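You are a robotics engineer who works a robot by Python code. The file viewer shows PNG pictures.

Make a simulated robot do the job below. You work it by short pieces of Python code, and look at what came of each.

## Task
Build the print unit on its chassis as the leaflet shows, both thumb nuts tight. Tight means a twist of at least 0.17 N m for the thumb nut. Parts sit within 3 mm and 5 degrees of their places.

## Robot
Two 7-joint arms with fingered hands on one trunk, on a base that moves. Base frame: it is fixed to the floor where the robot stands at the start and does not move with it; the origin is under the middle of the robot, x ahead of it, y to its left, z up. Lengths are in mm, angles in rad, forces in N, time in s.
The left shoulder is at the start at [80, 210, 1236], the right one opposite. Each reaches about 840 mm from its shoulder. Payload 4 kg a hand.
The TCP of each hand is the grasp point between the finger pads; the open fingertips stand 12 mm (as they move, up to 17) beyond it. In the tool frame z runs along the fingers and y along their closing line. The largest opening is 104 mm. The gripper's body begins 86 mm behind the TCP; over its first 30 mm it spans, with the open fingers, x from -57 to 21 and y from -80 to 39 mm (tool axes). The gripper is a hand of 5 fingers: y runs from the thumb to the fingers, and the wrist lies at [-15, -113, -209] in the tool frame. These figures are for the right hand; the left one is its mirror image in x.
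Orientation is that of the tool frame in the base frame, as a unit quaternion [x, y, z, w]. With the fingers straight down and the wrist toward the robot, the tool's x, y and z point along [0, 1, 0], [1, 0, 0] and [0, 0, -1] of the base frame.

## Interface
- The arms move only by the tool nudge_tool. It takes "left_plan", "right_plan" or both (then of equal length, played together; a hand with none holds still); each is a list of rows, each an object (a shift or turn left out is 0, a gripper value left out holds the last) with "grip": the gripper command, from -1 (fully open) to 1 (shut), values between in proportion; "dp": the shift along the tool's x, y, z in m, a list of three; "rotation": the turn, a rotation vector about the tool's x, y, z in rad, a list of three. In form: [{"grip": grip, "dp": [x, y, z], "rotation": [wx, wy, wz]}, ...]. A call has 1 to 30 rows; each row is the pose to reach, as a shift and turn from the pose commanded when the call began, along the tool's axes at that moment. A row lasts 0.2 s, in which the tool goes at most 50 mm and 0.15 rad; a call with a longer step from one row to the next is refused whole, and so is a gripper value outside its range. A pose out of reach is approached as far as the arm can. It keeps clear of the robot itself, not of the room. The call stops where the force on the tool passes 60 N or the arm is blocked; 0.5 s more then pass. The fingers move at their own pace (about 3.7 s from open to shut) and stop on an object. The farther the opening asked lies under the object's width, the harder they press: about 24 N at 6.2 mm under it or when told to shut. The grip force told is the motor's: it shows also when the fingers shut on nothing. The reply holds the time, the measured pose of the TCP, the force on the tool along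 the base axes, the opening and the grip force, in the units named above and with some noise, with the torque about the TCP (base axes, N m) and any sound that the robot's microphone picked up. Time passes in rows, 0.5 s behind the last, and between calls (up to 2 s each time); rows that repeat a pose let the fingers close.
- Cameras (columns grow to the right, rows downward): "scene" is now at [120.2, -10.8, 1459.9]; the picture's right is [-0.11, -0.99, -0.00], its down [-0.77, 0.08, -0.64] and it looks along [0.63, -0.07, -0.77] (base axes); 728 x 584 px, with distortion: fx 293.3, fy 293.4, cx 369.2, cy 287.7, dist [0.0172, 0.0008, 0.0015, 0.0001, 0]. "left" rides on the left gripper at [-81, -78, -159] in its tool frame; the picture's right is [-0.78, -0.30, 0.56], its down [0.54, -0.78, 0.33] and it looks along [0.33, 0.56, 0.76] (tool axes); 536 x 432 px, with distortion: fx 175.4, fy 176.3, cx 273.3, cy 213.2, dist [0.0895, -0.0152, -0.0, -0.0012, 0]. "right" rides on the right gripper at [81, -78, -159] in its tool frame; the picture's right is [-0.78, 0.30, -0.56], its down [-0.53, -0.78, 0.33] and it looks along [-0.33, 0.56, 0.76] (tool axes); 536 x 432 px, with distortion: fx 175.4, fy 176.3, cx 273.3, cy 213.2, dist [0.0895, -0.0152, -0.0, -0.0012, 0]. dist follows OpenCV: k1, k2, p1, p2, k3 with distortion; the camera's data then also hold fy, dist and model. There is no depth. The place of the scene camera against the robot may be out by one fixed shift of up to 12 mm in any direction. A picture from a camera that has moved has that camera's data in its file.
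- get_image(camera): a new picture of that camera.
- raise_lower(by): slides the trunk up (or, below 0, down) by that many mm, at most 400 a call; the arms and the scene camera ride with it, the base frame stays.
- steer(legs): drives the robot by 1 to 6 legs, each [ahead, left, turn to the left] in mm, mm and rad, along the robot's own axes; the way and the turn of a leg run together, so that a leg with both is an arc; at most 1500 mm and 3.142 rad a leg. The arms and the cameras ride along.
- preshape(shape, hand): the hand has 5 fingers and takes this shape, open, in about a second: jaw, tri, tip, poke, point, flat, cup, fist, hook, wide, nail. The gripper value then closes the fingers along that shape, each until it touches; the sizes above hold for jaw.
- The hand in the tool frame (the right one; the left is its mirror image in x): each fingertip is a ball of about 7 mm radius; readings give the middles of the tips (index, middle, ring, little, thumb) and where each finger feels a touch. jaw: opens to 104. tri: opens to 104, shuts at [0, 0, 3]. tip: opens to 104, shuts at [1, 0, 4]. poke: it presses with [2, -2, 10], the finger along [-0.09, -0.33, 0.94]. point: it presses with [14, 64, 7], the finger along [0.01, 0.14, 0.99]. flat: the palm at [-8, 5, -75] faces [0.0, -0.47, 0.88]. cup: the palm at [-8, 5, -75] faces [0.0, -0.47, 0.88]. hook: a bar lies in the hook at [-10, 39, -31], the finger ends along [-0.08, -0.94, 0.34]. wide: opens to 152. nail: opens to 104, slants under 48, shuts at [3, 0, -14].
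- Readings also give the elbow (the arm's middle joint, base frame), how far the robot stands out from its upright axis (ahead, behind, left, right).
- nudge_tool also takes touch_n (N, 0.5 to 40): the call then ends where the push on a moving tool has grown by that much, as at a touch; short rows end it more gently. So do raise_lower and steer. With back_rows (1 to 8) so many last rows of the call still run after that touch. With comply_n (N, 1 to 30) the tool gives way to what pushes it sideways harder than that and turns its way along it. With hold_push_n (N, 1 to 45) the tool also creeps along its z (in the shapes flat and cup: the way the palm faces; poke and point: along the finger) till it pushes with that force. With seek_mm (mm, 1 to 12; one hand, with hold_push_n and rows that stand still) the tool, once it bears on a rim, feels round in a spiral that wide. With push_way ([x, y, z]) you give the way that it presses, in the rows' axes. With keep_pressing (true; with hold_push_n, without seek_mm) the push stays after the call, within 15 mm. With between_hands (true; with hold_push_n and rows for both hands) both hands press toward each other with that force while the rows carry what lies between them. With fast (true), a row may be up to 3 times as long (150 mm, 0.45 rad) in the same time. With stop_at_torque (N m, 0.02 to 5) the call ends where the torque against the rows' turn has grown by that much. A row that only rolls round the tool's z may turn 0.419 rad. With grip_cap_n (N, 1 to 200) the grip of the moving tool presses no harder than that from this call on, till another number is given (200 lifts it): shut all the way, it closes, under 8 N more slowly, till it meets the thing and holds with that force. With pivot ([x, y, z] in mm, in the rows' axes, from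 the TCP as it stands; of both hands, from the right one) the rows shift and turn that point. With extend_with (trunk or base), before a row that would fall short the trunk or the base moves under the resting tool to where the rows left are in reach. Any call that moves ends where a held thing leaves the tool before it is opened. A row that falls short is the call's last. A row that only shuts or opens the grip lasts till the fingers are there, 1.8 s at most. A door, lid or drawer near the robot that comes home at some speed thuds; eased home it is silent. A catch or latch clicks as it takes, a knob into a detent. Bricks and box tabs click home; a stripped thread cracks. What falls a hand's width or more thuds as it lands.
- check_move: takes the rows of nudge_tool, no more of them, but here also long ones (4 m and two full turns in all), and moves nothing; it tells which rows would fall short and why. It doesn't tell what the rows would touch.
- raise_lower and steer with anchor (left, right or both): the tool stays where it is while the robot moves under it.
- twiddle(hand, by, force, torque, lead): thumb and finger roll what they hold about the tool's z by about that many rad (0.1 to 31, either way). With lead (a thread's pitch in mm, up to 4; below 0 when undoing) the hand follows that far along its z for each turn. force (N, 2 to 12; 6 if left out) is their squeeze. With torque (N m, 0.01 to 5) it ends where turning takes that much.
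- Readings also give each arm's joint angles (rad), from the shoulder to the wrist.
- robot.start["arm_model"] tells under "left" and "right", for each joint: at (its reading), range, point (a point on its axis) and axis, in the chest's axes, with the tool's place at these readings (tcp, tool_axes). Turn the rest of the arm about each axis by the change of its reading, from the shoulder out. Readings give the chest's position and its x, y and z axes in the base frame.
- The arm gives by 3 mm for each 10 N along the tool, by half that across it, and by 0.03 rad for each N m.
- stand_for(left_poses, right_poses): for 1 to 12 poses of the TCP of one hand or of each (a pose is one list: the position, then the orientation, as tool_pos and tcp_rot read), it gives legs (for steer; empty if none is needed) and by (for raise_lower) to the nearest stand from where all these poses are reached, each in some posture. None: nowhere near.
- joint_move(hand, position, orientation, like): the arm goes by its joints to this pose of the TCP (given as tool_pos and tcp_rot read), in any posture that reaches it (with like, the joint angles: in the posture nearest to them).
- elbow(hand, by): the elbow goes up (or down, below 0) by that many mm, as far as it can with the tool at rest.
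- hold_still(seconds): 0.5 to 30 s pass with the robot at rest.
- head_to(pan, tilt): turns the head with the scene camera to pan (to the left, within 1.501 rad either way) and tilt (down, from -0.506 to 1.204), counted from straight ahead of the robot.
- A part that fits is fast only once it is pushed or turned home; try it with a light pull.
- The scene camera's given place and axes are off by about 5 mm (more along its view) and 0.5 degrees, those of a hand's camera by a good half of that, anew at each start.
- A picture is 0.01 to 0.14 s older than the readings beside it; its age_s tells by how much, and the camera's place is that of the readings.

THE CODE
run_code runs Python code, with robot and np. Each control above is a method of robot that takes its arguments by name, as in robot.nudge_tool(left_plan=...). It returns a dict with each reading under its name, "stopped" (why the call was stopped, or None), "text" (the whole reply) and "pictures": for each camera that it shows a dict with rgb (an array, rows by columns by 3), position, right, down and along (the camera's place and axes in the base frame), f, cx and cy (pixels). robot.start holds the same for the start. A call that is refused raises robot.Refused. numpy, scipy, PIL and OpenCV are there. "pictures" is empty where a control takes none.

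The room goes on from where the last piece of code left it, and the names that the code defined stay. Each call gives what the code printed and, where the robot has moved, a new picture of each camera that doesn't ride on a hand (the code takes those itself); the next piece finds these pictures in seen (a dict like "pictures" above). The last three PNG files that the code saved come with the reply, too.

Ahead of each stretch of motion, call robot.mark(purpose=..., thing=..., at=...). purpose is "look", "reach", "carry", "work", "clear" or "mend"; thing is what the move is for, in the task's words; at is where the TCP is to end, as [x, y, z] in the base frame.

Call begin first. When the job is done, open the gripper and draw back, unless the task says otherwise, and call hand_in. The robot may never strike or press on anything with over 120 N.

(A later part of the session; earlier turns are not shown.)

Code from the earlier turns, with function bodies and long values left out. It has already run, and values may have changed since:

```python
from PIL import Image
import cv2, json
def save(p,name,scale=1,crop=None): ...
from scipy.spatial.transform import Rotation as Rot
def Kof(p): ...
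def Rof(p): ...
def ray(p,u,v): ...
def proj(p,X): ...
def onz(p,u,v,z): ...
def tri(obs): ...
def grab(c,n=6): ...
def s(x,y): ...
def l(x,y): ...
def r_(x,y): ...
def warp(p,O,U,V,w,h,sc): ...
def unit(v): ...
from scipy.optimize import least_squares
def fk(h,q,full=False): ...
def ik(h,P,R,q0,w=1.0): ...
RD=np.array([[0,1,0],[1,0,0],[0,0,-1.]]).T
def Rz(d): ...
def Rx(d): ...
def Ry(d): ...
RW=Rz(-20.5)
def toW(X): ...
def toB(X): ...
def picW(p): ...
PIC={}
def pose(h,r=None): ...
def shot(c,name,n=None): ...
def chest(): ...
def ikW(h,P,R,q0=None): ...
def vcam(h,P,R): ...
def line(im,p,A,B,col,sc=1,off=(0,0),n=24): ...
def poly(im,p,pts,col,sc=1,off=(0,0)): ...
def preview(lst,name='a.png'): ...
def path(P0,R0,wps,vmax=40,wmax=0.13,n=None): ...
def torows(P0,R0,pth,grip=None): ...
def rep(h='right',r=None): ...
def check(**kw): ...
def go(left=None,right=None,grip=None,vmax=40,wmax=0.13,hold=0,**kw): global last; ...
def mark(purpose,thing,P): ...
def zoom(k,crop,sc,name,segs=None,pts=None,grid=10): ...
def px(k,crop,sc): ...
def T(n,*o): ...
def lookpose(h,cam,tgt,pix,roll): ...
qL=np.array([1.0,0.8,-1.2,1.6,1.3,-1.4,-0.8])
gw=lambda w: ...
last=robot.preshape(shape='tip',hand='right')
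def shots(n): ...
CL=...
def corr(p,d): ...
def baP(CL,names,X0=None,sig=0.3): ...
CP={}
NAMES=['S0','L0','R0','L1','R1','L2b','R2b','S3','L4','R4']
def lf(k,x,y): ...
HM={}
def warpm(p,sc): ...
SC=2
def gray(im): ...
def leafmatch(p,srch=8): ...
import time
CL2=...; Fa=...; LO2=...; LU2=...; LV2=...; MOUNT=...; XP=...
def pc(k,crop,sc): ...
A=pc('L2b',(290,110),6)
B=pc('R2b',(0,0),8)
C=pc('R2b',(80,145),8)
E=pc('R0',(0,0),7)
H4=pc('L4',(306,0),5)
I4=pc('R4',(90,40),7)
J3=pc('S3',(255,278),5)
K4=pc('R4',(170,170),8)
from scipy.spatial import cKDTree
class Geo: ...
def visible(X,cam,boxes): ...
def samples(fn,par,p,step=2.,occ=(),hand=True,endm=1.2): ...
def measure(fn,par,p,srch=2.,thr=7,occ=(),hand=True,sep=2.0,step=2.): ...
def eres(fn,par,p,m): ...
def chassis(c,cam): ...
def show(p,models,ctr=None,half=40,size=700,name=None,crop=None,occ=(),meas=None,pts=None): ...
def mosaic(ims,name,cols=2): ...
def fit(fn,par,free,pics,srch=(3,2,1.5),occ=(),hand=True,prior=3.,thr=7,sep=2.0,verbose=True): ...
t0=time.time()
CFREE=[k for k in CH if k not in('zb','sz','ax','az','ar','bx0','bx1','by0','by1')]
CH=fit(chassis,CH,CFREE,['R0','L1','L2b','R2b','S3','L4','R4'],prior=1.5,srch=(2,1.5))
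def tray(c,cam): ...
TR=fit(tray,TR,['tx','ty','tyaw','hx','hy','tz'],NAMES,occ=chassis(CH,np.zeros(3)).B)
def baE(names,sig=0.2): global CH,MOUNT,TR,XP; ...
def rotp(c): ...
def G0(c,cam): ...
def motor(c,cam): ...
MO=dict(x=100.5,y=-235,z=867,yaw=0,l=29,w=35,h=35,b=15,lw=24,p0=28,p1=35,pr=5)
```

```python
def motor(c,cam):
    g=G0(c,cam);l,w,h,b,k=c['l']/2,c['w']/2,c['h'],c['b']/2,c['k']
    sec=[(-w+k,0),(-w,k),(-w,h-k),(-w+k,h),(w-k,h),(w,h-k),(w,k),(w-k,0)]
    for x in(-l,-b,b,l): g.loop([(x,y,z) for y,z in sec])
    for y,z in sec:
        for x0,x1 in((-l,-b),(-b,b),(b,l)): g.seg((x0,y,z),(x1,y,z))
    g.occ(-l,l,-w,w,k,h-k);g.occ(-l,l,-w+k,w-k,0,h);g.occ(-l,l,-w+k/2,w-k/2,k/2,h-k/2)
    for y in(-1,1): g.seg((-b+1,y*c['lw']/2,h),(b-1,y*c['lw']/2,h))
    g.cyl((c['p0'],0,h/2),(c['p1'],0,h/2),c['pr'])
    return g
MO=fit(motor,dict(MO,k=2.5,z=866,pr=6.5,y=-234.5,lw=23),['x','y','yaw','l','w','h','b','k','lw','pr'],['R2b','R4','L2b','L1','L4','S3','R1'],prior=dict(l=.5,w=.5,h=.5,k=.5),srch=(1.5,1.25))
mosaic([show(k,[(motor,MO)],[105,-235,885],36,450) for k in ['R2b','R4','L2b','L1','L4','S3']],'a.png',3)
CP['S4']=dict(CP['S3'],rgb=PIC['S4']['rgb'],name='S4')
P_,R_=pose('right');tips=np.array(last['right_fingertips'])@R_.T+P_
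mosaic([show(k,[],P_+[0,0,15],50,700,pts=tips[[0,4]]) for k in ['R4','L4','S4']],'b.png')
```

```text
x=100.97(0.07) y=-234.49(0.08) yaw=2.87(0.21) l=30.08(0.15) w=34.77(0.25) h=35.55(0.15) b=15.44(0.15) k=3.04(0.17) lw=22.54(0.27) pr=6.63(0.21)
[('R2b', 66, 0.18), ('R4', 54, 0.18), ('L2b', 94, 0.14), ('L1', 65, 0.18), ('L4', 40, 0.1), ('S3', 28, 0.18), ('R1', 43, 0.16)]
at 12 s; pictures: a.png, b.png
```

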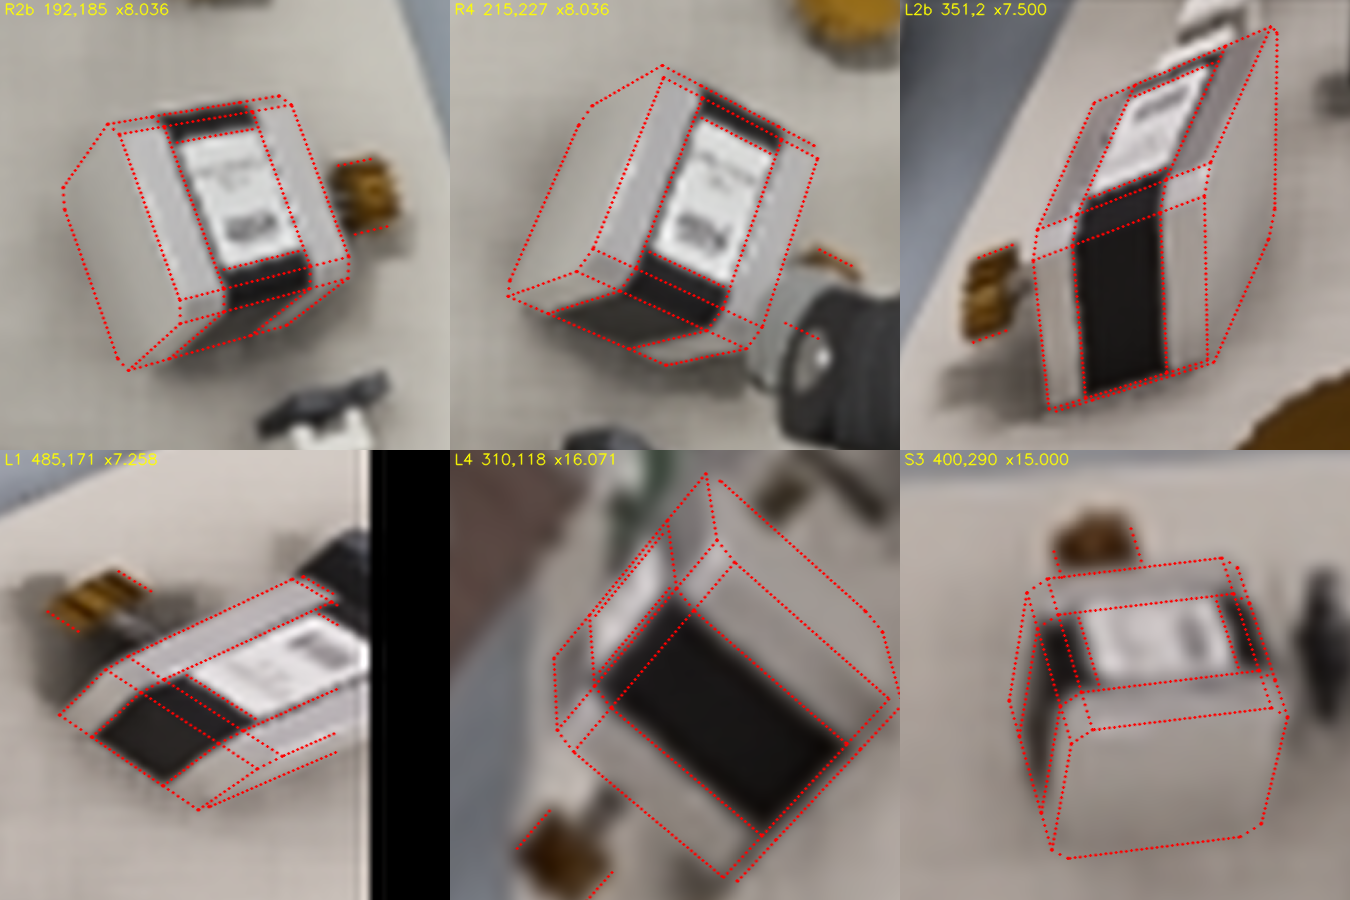

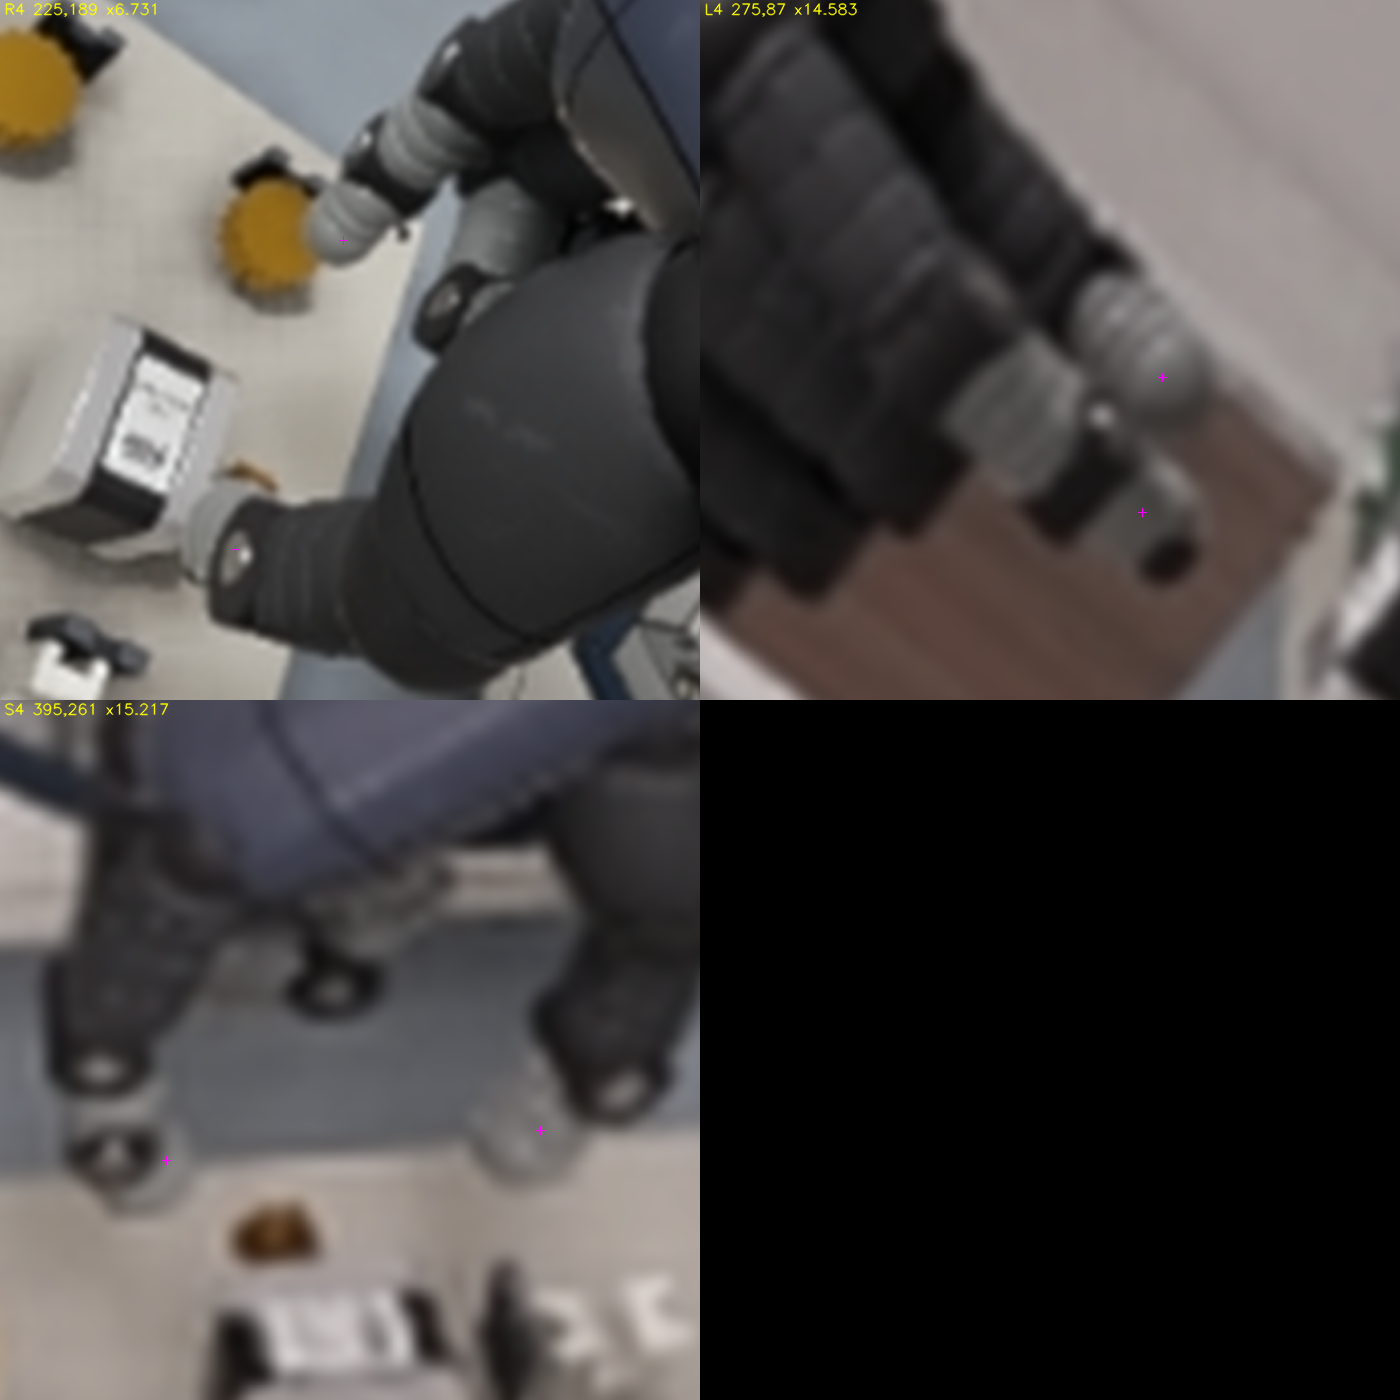

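```python
STATIC=[]   # further (fn,par) models that stand still
OCC=[]
def handmask(p,h,rd):
    P,R=pose(h,rd);sx=1 if h=='right' else -1;tp=np.array(rd[h+'_fingertips']);m=np.zeros(p['rgb'].shape[:2],np.uint8)
    caps=[(tp[0],[8*sx,40,-35],9,12),([8*sx,40,-35],[8*sx,25,-75],12,16),(tp[4],tp[4]+[0,-10,-18],9,11),(tp[4]+[0,-10,-18],[5*sx,-42,-55],11,18),([5*sx,-42,-55],[0,-40,-100],18,24),([-15*sx,10,-80],[-15*sx,-50,-125],42,42),([-15*sx,-50,-125],[-15*sx,-113,-209],42,55),([81*sx,-78,-159],[91*sx,-95,-182],30,30),([91*sx,-95,-182],[0,-80,-165],12,12)]
    for i in(1,2,3): caps+=[(tp[i],[tp[i][0],28,-32],10,12),([tp[i][0],28,-32],[tp[i][0],25,-75],12,14)]
    caps=[(R@np.array(a,float)+P,R@np.array(b,float)+P,r0,r1) for a,b,r0,r1 in caps];el=toW(rd[h+'_elbow'])
    caps+=[(R@[-15*sx,-113,-209]+P,el,55,60),(el,np.array([-347,-74-210*sx,1235]),60,60)]
    for a,b,r0,r1 in caps:
        for t in np.linspace(0,1,10):
            X=a+(b-a)*t;r=r0+(r1-r0)*t;d=unit(X-p['position']);e1=unit(np.cross(d,[.1,.2,1]));e2=np.cross(d,e1);an=np.arange(12)*np.pi/6
            uv=proj(p,X+r*(np.cos(an)[:,None]*e1+np.sin(an)[:,None]*e2));uv=uv[uv[:,0]>-5000]
            if len(uv)>=3: cv2.fillConvexPoly(m,np.int32(uv.round()),1)
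    return m
def loc(k,init=None,srch=(3.5,2,1.25),verbose=True):
    p=PIC[k];p['name']=k;cam=p['cam'];d=np.zeros(6) if init is None else np.array(init);q=corr(p,MOUNT[cam]+d)
    mk=HM[cam].copy() if cam in HM else np.zeros(p['rgb'].shape[:2],np.uint8)
    for h in('left','right'):
        if h!=cam: mk|=handmask(q,h,p['rd'])
    mods=[(chassis,CH),(tray,TR)]+STATIC;occ=sum([fn(c,q['position']).B for fn,c in mods+OCC],[])
    try: lm={n:uv for n,uv in leafmatch(q).items() if n in XP}
    except Exception as e: lm={}
    X=np.array([XP[n] for n in lm]).reshape(-1,3);U=np.array(list(lm.values())).reshape(-1,2);pw=1/np.array([1.2,1.2,1.2,1.5,1.5,1.5])
    for sr in ([0] if len(X)>=4 else [])+list(srch):
        q=dict(corr(p,MOUNT[cam]+d),mask=mk);E_=[]
        if sr:
            for fn,c in mods:
                I,Tt,uv,N,w=measure(fn,c,q,sr,occ=occ)
                if len(I): S=fn(c,q['position']).segs();E_.append((S[I,0]+(S[I,1]-S[I,0])*Tt[:,None],uv,N,w))
        def f(x):
            q=corr(p,MOUNT[cam]+x);return np.concatenate([x*pw]+([((proj(q,X)-U)/.2).ravel()] if len(X) else [])+[((proj(q,Y)-uv)*N).sum(1)*w/.45 for Y,uv,N,w in E_])
        s=least_squares(f,d,loss='cauchy',f_scale=max(1.2,sr) if sr else 3);d=s.x
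    CP[k]=corr(p,MOUNT[cam]+d);CP[k]['d']=d;CP[k]['hm']=mk
    if verbose: print(k,'d',d.round(1),'sd',np.sqrt(np.diag(np.linalg.inv(s.jac.T@s.jac)))[:3].round(2),'leaf',len(X),'edges',[len(e[0]) for e in E_],'med',np.median(np.abs(s.fun)).round(2))
    return CP[k]
for k in['S4','R4','L4','R2','L2']: loc(k)
PIC['R0']['rd']={k:v for k,v in robot.start.items() if k!='pictures'};CP['R0']['rd']=PIC['R0']['rd']
def handeye(ks,h='right',verbose=True):
    o=[];rv=[]
    for k in ks:
        P,R=pose(h,CP[k]['rd']);o.append(R.T@(CP[k]['position']-P));rv.append(Rof(CP[k])@R)
        if verbose: print(k,o[-1].round(2),(Rot.from_matrix(rv[-1].T@rv[0]).as_rotvec()*1000).round(1),proj(CP[k],P)[0].round(1))
    return np.mean(o,0),Rot.from_matrix(rv).mean().as_matrix()
HEK=['R0','R2','R2b','R4'];HE=handeye(HEK)
def vpose(k):
    R=Rof(CP[k]).T@HE[1];return CP[k]['position']-R@HE[0],R
P_,R_=vpose('R4');tips=np.array(last['right_fingertips'])@R_.T+P_;print(P_,pose('right')[0])
mosaic([show(k,[],P_+[0,0,15],50,700,pts=tips[[0,4]]) for k in ['R4','S4']],'b.png')
PL2,RL2=lookpose('left',[0,215,1025],[0,0,905],(390,128),-6);qt=ikW('left',PL2,RL2,qL);print(PL2,qt)
qa=np.array(last['left_joint angles']);c_,A_=chest()
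for t in np.linspace(0,1,6):
    p_,r__,pts=fk('left',qa+(qt[0]-qa)*t,True);print((A_@p_+c_).round(),(A_@pts[3]+c_).round())
```

```text
S4 d [-0.2 -0.1  0.5 -0.3 -0.3  0. ] sd [0.59 0.67 0.27] leaf 36 edges [158, 68] med 0.23
R4 d [ 0.7  0.   0.2 -0.2 -0.9  0.8] sd [0.22 0.27 0.12] leaf 5 edges [227, 30] med 0.28
L4 d [-0.6  0.2 -0.5 -0.1  0.6  0.3] sd [0.16 0.08 0.11] leaf 16 edges [455, 63] med 0.31
R2 d [-1.5 -1.1  0.4  0.2  1.4 -1.2] sd [0.24 0.15 0.11] leaf 26 edges [323, 36] med 0.31
L2 d [-1.1 -0.3  0.4  0.2  0.  -0.6] sd [0.16 0.14 0.11] leaf 21 edges [508, 28] med 0.3
R0 [  78.59  -80.24 -159.64] [0. 0. 0.] [269.1 243.2]
R2 [  79.23  -79.75 -160.37] [ 1.4  2.6 -0.1] [269.6 243.9]
R2b [  78.74  -79.97 -160.47] [ 1.4  2.9 -0. ] [269.3 243.6]
R4 [  78.99  -79.06 -159.07] [0.9 2.5 1.3] [269.8 244.1]
[ 104.845 -231.532  946.243] [ 104.946 -232.149  947.1  ]
[136.097 100.48  944.7  ] (array([ 0.834,  0.808, -0.948,  1.201,  1.699, -1.293, -1.578]), np.float64(0.0), np.float64(0.71), 'elbow', array([-224.,  306., 1020.]), 'wrist', array([  70.,  287., 1079.]))
[132.  98. 942.] [-191.  131.  980.]
[155.  95. 977.] [-185.  164.  985.]
[165.  91. 996.] [-185.  200.  992.]
[165.  88. 997.] [-191.  236.  999.]
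[155.  90. 979.] [-204.  272. 1009.]
[136. 100. 945.] [-224.  306. 1020.]
at 12 s; pictures: b.png
```

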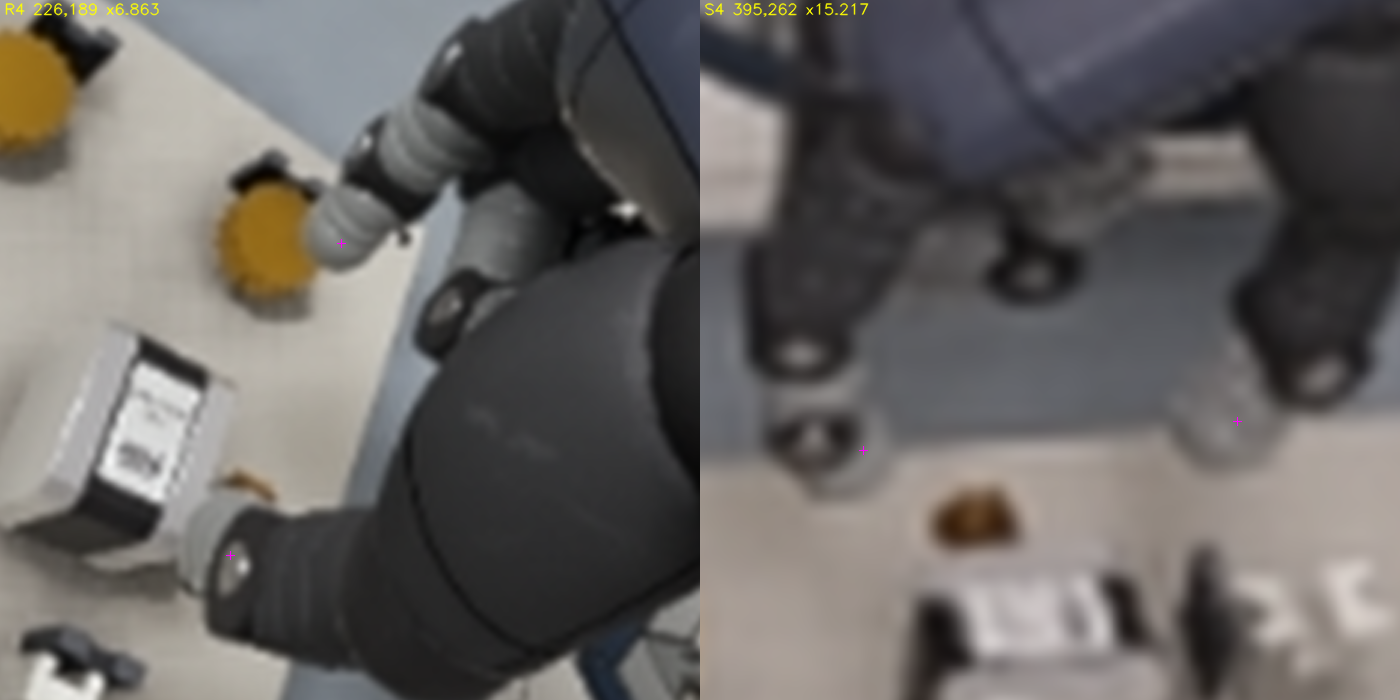

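```python
def quatB(R): return Rot.from_matrix(RW@R).as_quat().tolist()
mark('look','chassis',PL2)
last=robot.joint_move(hand='left',position=toB(PL2).tolist(),orientation=quatB(RL2),like=qt[0].tolist());rep('left');print(toW(last['left_elbow']))
PIN=np.array([-.3,.8,3.5])
Rg=Rz(MO['yaw'])@Ry(-28)@Rz(90)@RD
Gp=np.array([MO['x'],MO['y'],MO['z']])+Rz(MO['yaw'])@[-9,0,28]
Pg=Gp-Rg@PIN
print(ikW('right',Pg,Rg));check(right=[(Pg+[0,0,20],Rg),(Pg,Rg)])
mark('reach','motor',Pg)
go(right=[(Pg+[0,0,20],Rg)],hold=1);print(toW(last['right_elbow']))
def shots(n,cams=('left','right','scene')):
    for c in cams:
        k=c[0].upper()+str(n);shot(c,k);loc(k)
    if 'right' in cams:
        P,R=vpose('R%s'%n);print('vpose',P.round(2),'minus reading',(P-pose('right')[0]).round(2))
shots(5)
save(PIC['L5'],'l.png',2);save(PIC['R5'],'r.png',2)
```

```text
left t 15.4 P [136.5 100.1 945.1] rot [-85.67 -20.01 -24.43] F [-0.5 -0.1  0.3] M [ 0.03 -0.03 -0.02] w 9.1 gf 0.2 stop None
[-223.797  296.181 1012.1  ]
(array([ 1.042,  0.741, -1.275,  1.589,  1.257, -1.193, -1.502]), np.float64(0.0), np.float64(0.81), 'elbow', array([-259., -461., 1011.]), 'wrist', array([  11., -354., 1089.]))
every row is in reach
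right fingertips at the last pose, as now bent (base frame): [[691.0, -106.0, 893.0], [666.0, -131.0, 943.0], [675.0, -138.0, 957.0], [681.0, -141.0, 968.0], [673.0, -161.0, 894.0]]
right t 17.5 P [  90.5 -236.6  916.6] rot [ 93.47 -27.71   1.54] F [ 0.3 -0.5  0.5] M [ 0.03 -0.03  0.04] w 42.4 gf 0.0 stop None
    right joints allow a turn about the tool's z of [3.316, -3.316]
[-255.325 -418.734  982.5  ]
L5 d [-0.1 -1.9 -1.1 -0.1  3.2  0.6] sd [0.19 0.09 0.12] leaf 13 edges [419, 63] med 0.27
R5 d [ 0.2  0.8 -0.   2.4  1.1  1.5] sd [0.42 0.44 0.12] leaf 4 edges [160, 19] med 0.43
S5 d [-0.3  0.2  0.3 -0.1 -0.2  0. ] sd [0.59 0.72 0.28] leaf 40 edges [162, 41] med 0.2
vpose [  89.7  -236.5   915.94] minus reading [-0.79  0.1  -0.66]
at 18 s; pictures: scene, l.png, r.png
```

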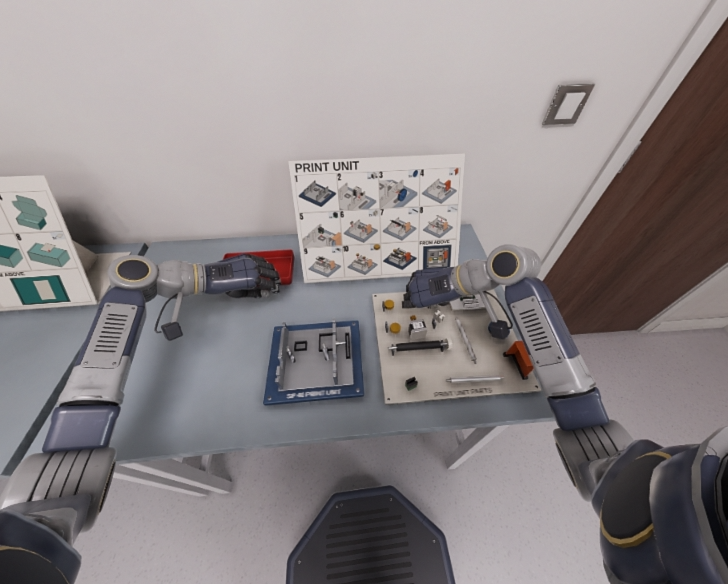

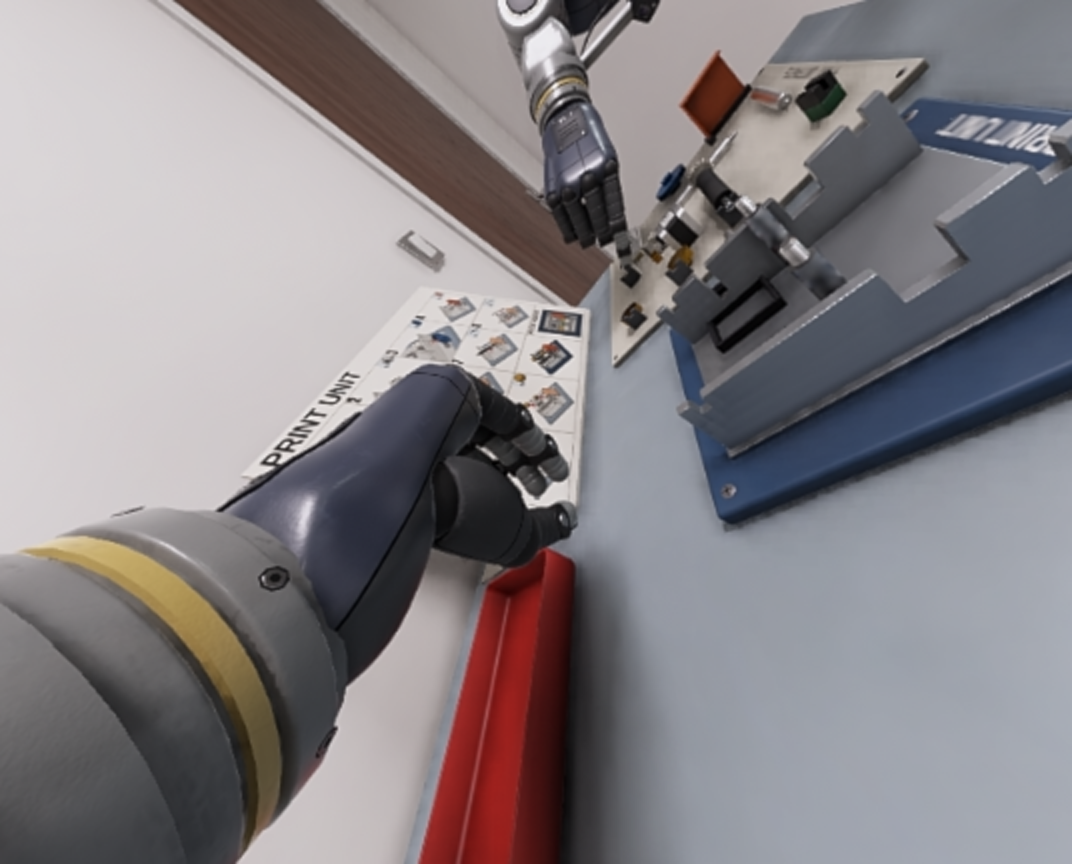

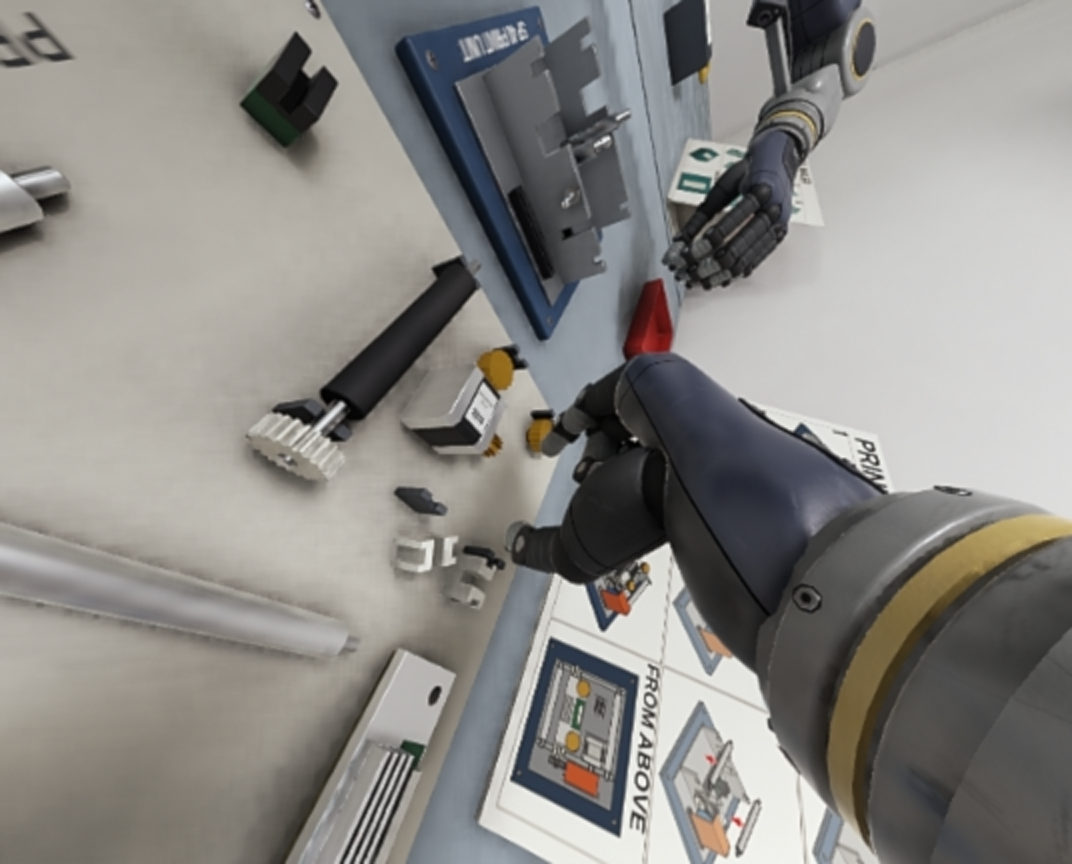

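```python
print(last['text'])
mosaic([show(k,[],crop=(368,275,490,375),size=730) for k in ['S4','S5']]+[show('R5',[],crop=(170,150,290,320),size=600),show('L5',[],crop=(295,85,375,175),size=730)],'a.png')
```

```text
clock: 17.5
left_tool_pos: [842.9, 166.0, 945.1]
left_tcp_rot: [0.958, -0.099, 0.121, 0.24]
left_wrist_force: [0.0, 0.2, 0.7]
left_moment: [-0.01, -0.04, -0.01]
left_width: 9.1
left_grip_force: 0.1
left_shape: jaw
left_fingertips: [[-5.2, 11.6, 3.4], [10.8, 12.5, 4.5], [26.8, 12.1, 0.0], [42.8, 15.8, -11.9], [0.0, -12.3, 3.1]]
left_joint angles: [0.81, 0.778, -0.874, 1.208, 1.648, -1.333, -1.58]
left_elbow: [574.1, 475.8, 1012.1]
right_tool_pos: [681.9, -133.3, 916.6]
right_tcp_rot: [0.147, 0.96, -0.037, 0.237]
right_wrist_force: [0.1, -0.6, 0.5]
right_moment: [0.02, -0.04, 0.04]
right_width: 42.4
right_grip_force: 0.0
right_shape: tip
right_fingertips: [[-0.4, 27.9, 3.7], [-9.0, -3.6, -46.7], [-24.7, -7.5, -55.0], [-36.3, -8.2, -62.2], [-0.2, -28.7, 3.1]]
right_joint angles: [0.888, 0.595, -0.944, 1.632, 1.1, -1.419, -1.529]
right_elbow: [294.2, -182.8, 982.5]
right joints allow a turn about the tool's z of: [3.316, -3.316]
trunk travel left (down, up): [-611.0, 229.0]
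robot x, y, heading: [254.8, 200.4, -0.344]
stands out: [614.0, 270.0, 431.0, 408.0]
chest position: [256.0, 199.1, 1234.4]
chest axes: [[0.9409, -0.3387, -0.0026], [0.3387, 0.9409, -0.0001], [0.0025, -0.0007, 1.0]]
head pan, tilt: [-0.106, 0.878]
at 18 s; pictures: a.png
```

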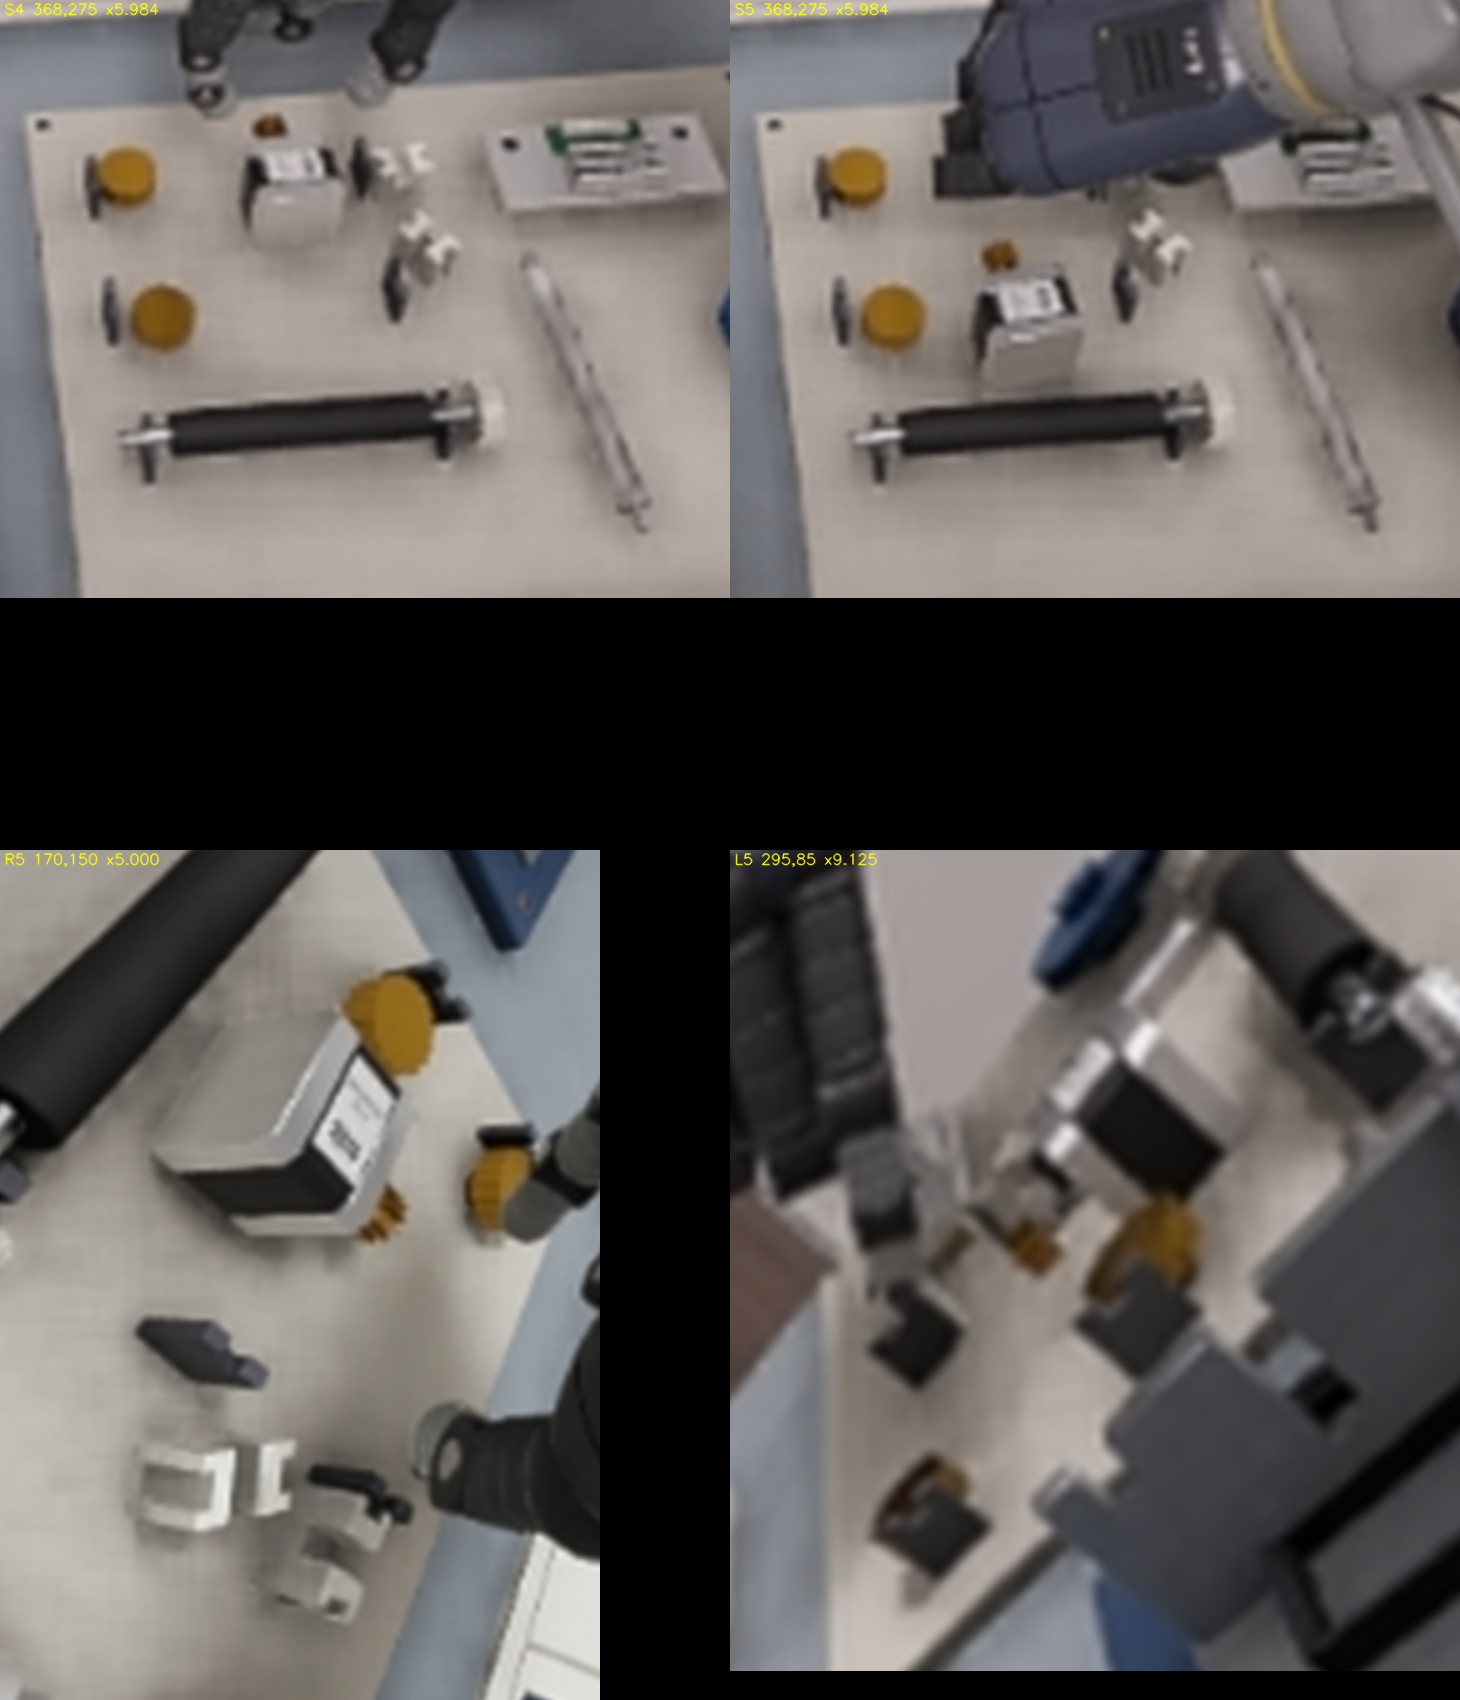

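```python
X=T('label',(CP['R5'],170+355/5-.4,150+(1130-850)/5-.4),(CP['S5'],368+(1030-730)/5.984-.4,275+297/5.984-.4),(CP['L5'],295+(1080-730)/9.125-.45,85+(1073-850)/9.125-.45))
MO=fit(motor,dict(MO,x=X[0],y=X[1],yaw=4),['x','y','yaw'],['R5','L5','S5'],srch=(2,1.5,1.25))
mosaic([show(k,[(motor,MO)],[MO['x']+5,MO['y'],885],36,480) for k in ['R5','L5','S5']],'a.png',3)
save(warp(CP['R5'],LO2+LU2*305+LV2*200,LU2,LV2,120,115,10),'b.png')
```

```text
label [  39.9 -224.7  902.1] [[-0.0, -0.8], [0.3, 0.2], [-0.4, 0.4]]
x=39.03(0.07) y=-223.36(0.08) yaw=5.36(0.27)
[('R5', 131, 0.19), ('L5', 36, 0.15), ('S5', 35, 0.21)]
at 18 s; pictures: a.png, b.png
```

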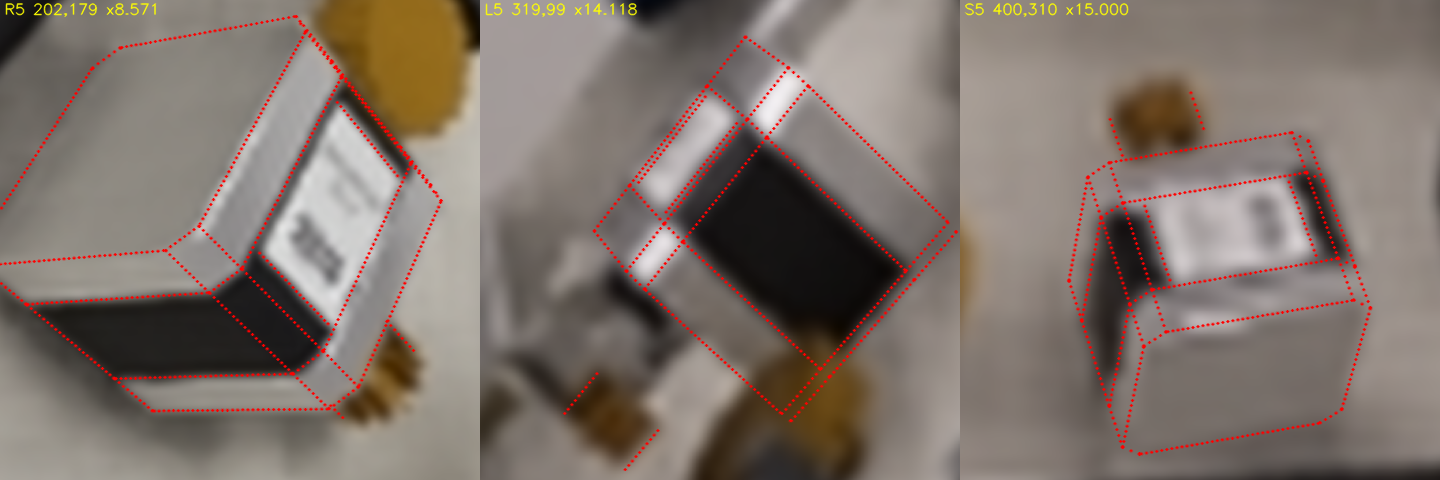

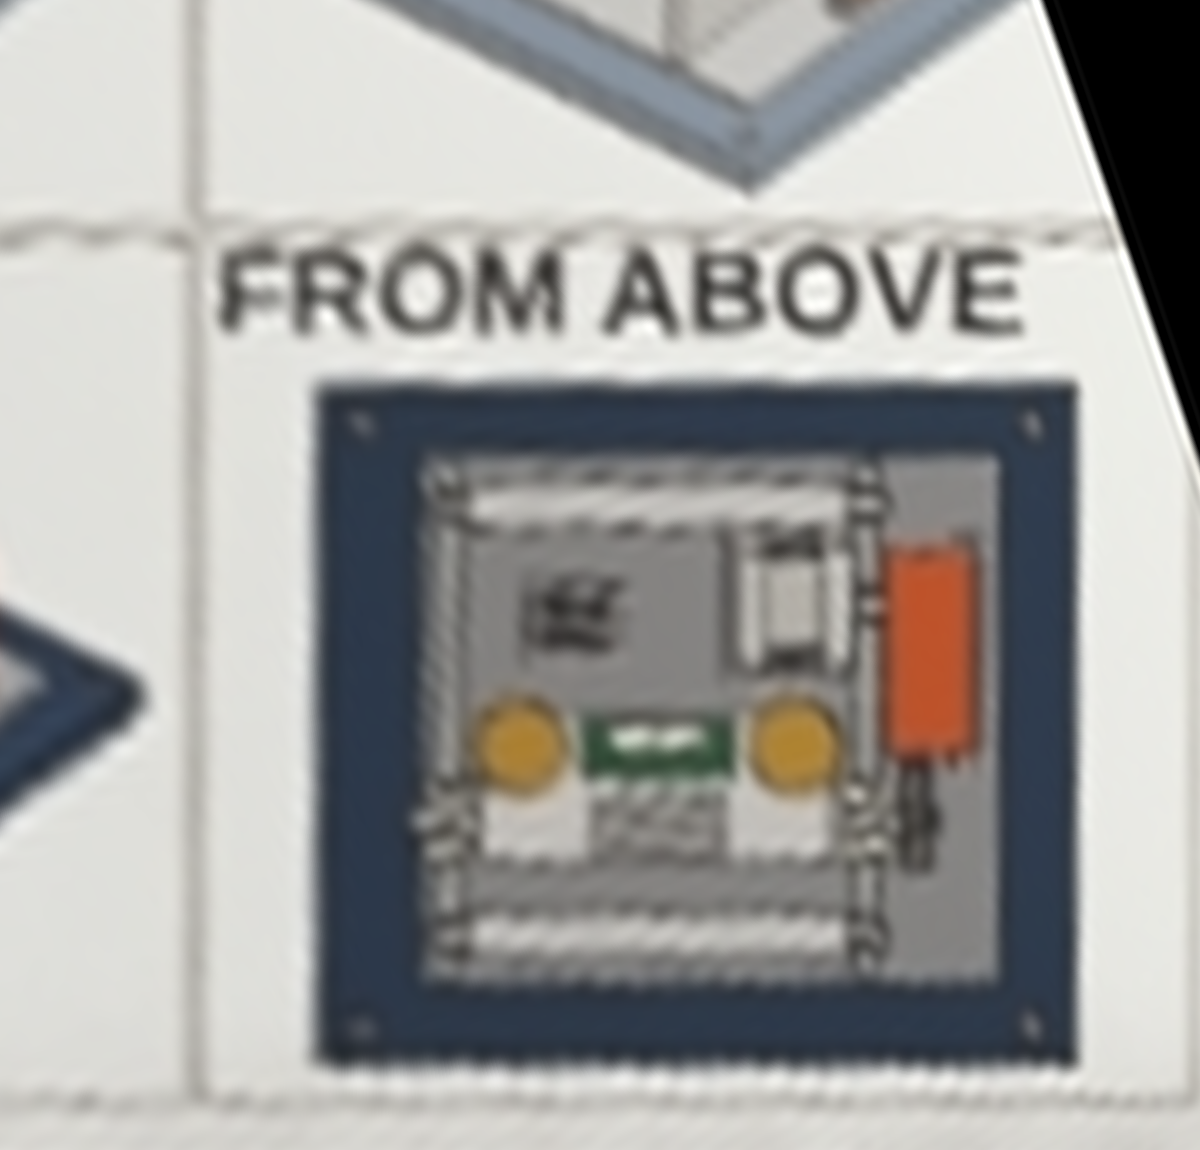

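```python
Rg=Rz(MO['yaw'])@Ry(-28)@Rz(90)@RD
Gp=np.array([MO['x'],MO['y'],MO['z']])+Rz(MO['yaw'])@[-9,0,28]
Pg=Gp-Rg@PIN+[.4,0,.3]
mark('reach','motor',Pg)
go(right=[([65,-231,924],Rg),(Pg+[0,0,20],Rg)],vmax=20,grip=gw(46))
shots(6)
M2=fit(motor,MO,['x','y','yaw'],['R6','L6'],srch=(2,1.25))
if sum(len(m[0]) for m in fit.ms)>100 and abs(M2['x']-MO['x'])+abs(M2['y']-MO['y'])<1.5:
    go(right=[(Pg,Rg)],vmax=6,touch_n=4)
    shots(7)
    P_,R_=vpose('R7');tips=np.array(last['right_fingertips'])@R_.T+P_;print((tips[[0,4]]-[MO['x'],MO['y'],MO['z']])@Rz(MO['yaw']))
    mosaic([show(k,[(motor,MO)],[MO['x'],MO['y'],890],45,700,pts=tips[[0,4]]) for k in ['R7','L7']],'a.png')
```

```text
right t 18.9 P [  25.8 -225.2  919.1] rot [ 95.9  -28.26   2.76] F [ 0.9  0.1 -0.4] M [ 0.01  0.01 -0.03] w 45.1 gf 0.1 stop None
    right joints allow a turn about the tool's z of [2.094, -3.665]
L6 d [-0.  -1.9 -1.2  0.   2.9  0.3] sd [0.19 0.1  0.12] leaf 13 edges [420, 59] med 0.29
R6 d [-0.2 -0.   0.7  0.3  2.3  2. ] sd [0.61 0.3  0.19] leaf 4 edges [131, 27] med 0.42
S6 d [-0.2  0.1  0.3 -0.2 -0.2  0.1] sd [0.59 0.72 0.29] leaf 40 edges [161, 44] med 0.19
vpose [  27.35 -224.25  917.97] minus reading [ 1.54  0.97 -1.13]
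x=39.05(0.14) y=-222.94(0.17) yaw=5.55(0.53)
[('R6', 46, 0.12), ('L6', 34, 0.13)]
at 19 s; pictures: scene
```

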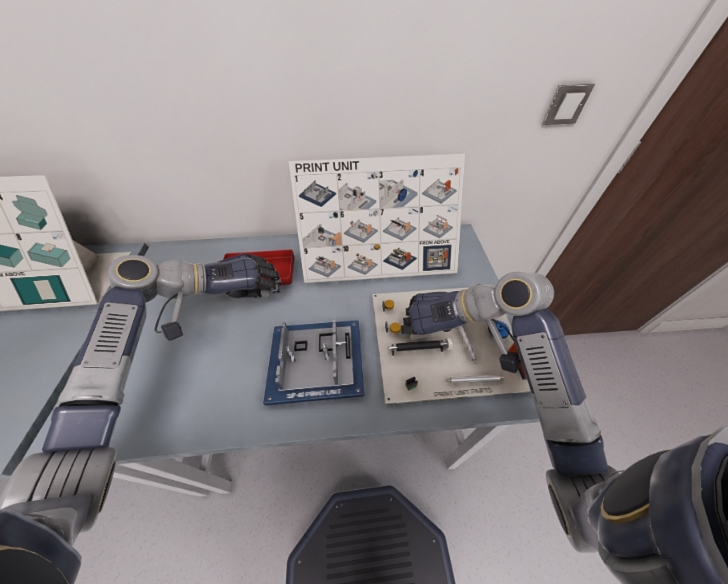

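```python
BODY=np.zeros((432,536),np.uint8);cv2.fillPoly(BODY,[np.int32(np.array([[1340,630],[1200,595],[1110,605],[930,485],[830,430],[775,440],[735,470],[715,560],[712,600],[688,680],[695,730],[740,740],[820,700],[940,800],[970,930],[1090,1080],[1340,1080]])/2.5)],1)
def ownmask(rd):
    p=dict(PIC['R4'],position=HE[0]);p['right'],p['down'],p['along']=HE[1];m=BODY.copy();tp=np.array(rd['right_fingertips'])+[0,.8,0]
    for a,b,r0,r1 in[(tp[0],tp[0]*.4+[2,26,-30],7.5,10),(tp[0]*.4+[2,26,-30],[5,25,-70],10,12),(tp[4],tp[4]+[0,-10,-18],8,10.5),(tp[4]+[0,-10,-18],[3,-42,-55],10.5,14)]:
        a=np.array(a,float);b=np.array(b,float)
        for t in np.linspace(0,1,10):
            X=a+(b-a)*t;r=r0+(r1-r0)*t;d=unit(X-p['position']);e1=unit(np.cross(d,[.1,.2,1]));e2=np.cross(d,e1);an=np.arange(12)*np.pi/6
            cv2.fillConvexPoly(m,np.int32(proj(p,X+r*(np.cos(an)[:,None]*e1+np.sin(an)[:,None]*e2)).round()),1)
    return m
CUR={}
def est(h):
    return CUR[h][1:] if h in CUR and CUR[h][0]==last['clock'] else pose(h)
def shots(n,cams=('left','right','scene')):
    for c in cams:
        k=c[0].upper()+str(n);shot(c,k);loc(k)
        CP[k]['mask']=ownmask(last) if c=='right' else CP[k]['hm']
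    if 'right' in cams:
        P,R=vpose('R%s'%n);CUR['right']=(last['clock'],P,R);print('vpose',P.round(2),Rot.from_matrix(R@RD.T).as_euler('zyx',degrees=True).round(2),'minus reading',(P-pose('right')[0]).round(2))
def go(left=None,right=None,grip=None,vmax=40,wmax=0.12,hold=0,**kw):
    global last
    W={h:w for h,w in(('left',left),('right',right)) if w}
    n=max(len(path(*est(h),w,vmax,wmax)) for h,w in W.items())
    assert n+hold<=30,n
    a={}
    for h,w in W.items():
        P0,R0=est(h);pt=path(P0,R0,w,vmax,wmax,n);pt+=[pt[-1]]*hold
        a[h+'_plan']=torows(P0,R0,pt,grip.get(h) if isinstance(grip,dict) else grip)
    last=robot.nudge_tool(**a,**kw)
    for h,w in W.items():
        rep(h)
        if last['stopped'] is None and 'hold_push_n' not in kw and 'comply_n' not in kw: CUR[h]=(last['clock'],np.array(w[-1][0],float),w[-1][1])
    return last
def grip(g,n=1,h='right',**kw):
    global last
    e=est(h);last=robot.nudge_tool(**{h+'_plan':[{'grip':float(g)}]*n},**kw);CUR[h]=(last['clock'],)+tuple(e);rep(h);print(last[h+'_fingertips'][0],last[h+'_fingertips'][4])
CUR['right']=(last['clock'],)+vpose('R6')
print(Pg)
go(right=[(Pg+[0,0,14],Rg),(Pg,Rg)],vmax=6,touch_n=4)
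shots(7)
P_,R_=vpose('R7');tips=np.array(last['right_fingertips'])@R_.T+P_;print((tips[[0,4]]-[MO['x'],MO['y'],MO['z']])@Rz(MO['yaw']))
q=dict(CP['R7']);q['rgb']=(q['rgb']*(1-.4*q['mask'][...,None]*np.array([1,0,1]))).astype(np.uint8)
mosaic([show(k,[(motor,MO)],[MO['x'],MO['y'],890],45,480,pts=tips[[0,4]]) for k in ['R7','L7',q]],'a.png',3)
```

```text
[  28.649 -225.175  897.249]
right t 20.3 P [  28.3 -224.1  895.6] rot [ 96.32 -27.62   2.95] F [ 0.6 -0.4  0. ] M [ 0.02  0.02 -0.01] w 45.1 gf 0.0 stop None
    right joints allow a turn about the tool's z of [2.094, -3.665]
L7 d [ 0.  -1.8 -1.   0.   3.   0.1] sd [0.19 0.1  0.12] leaf 13 edges [421, 57] med 0.3
R7 d [-0.3 -0.7 -1.2  0.8  1.1  1.9] sd [0.46 0.29 0.19] leaf 4 edges [131, 28] med 0.52
S7 d [-0.2  0.   0.3 -0.3 -0.3  0.1] sd [0.59 0.73 0.29] leaf 40 edges [161, 48] med 0.21
vpose [  28.64 -225.26  896.28] [ 96.31 -27.62   3.08] minus reading [ 0.37 -1.17  0.68]
[[ -8.825  29.297  26.682]
 [ -9.222 -32.508  27.544]]
at 20 s; pictures: scene, a.png
```

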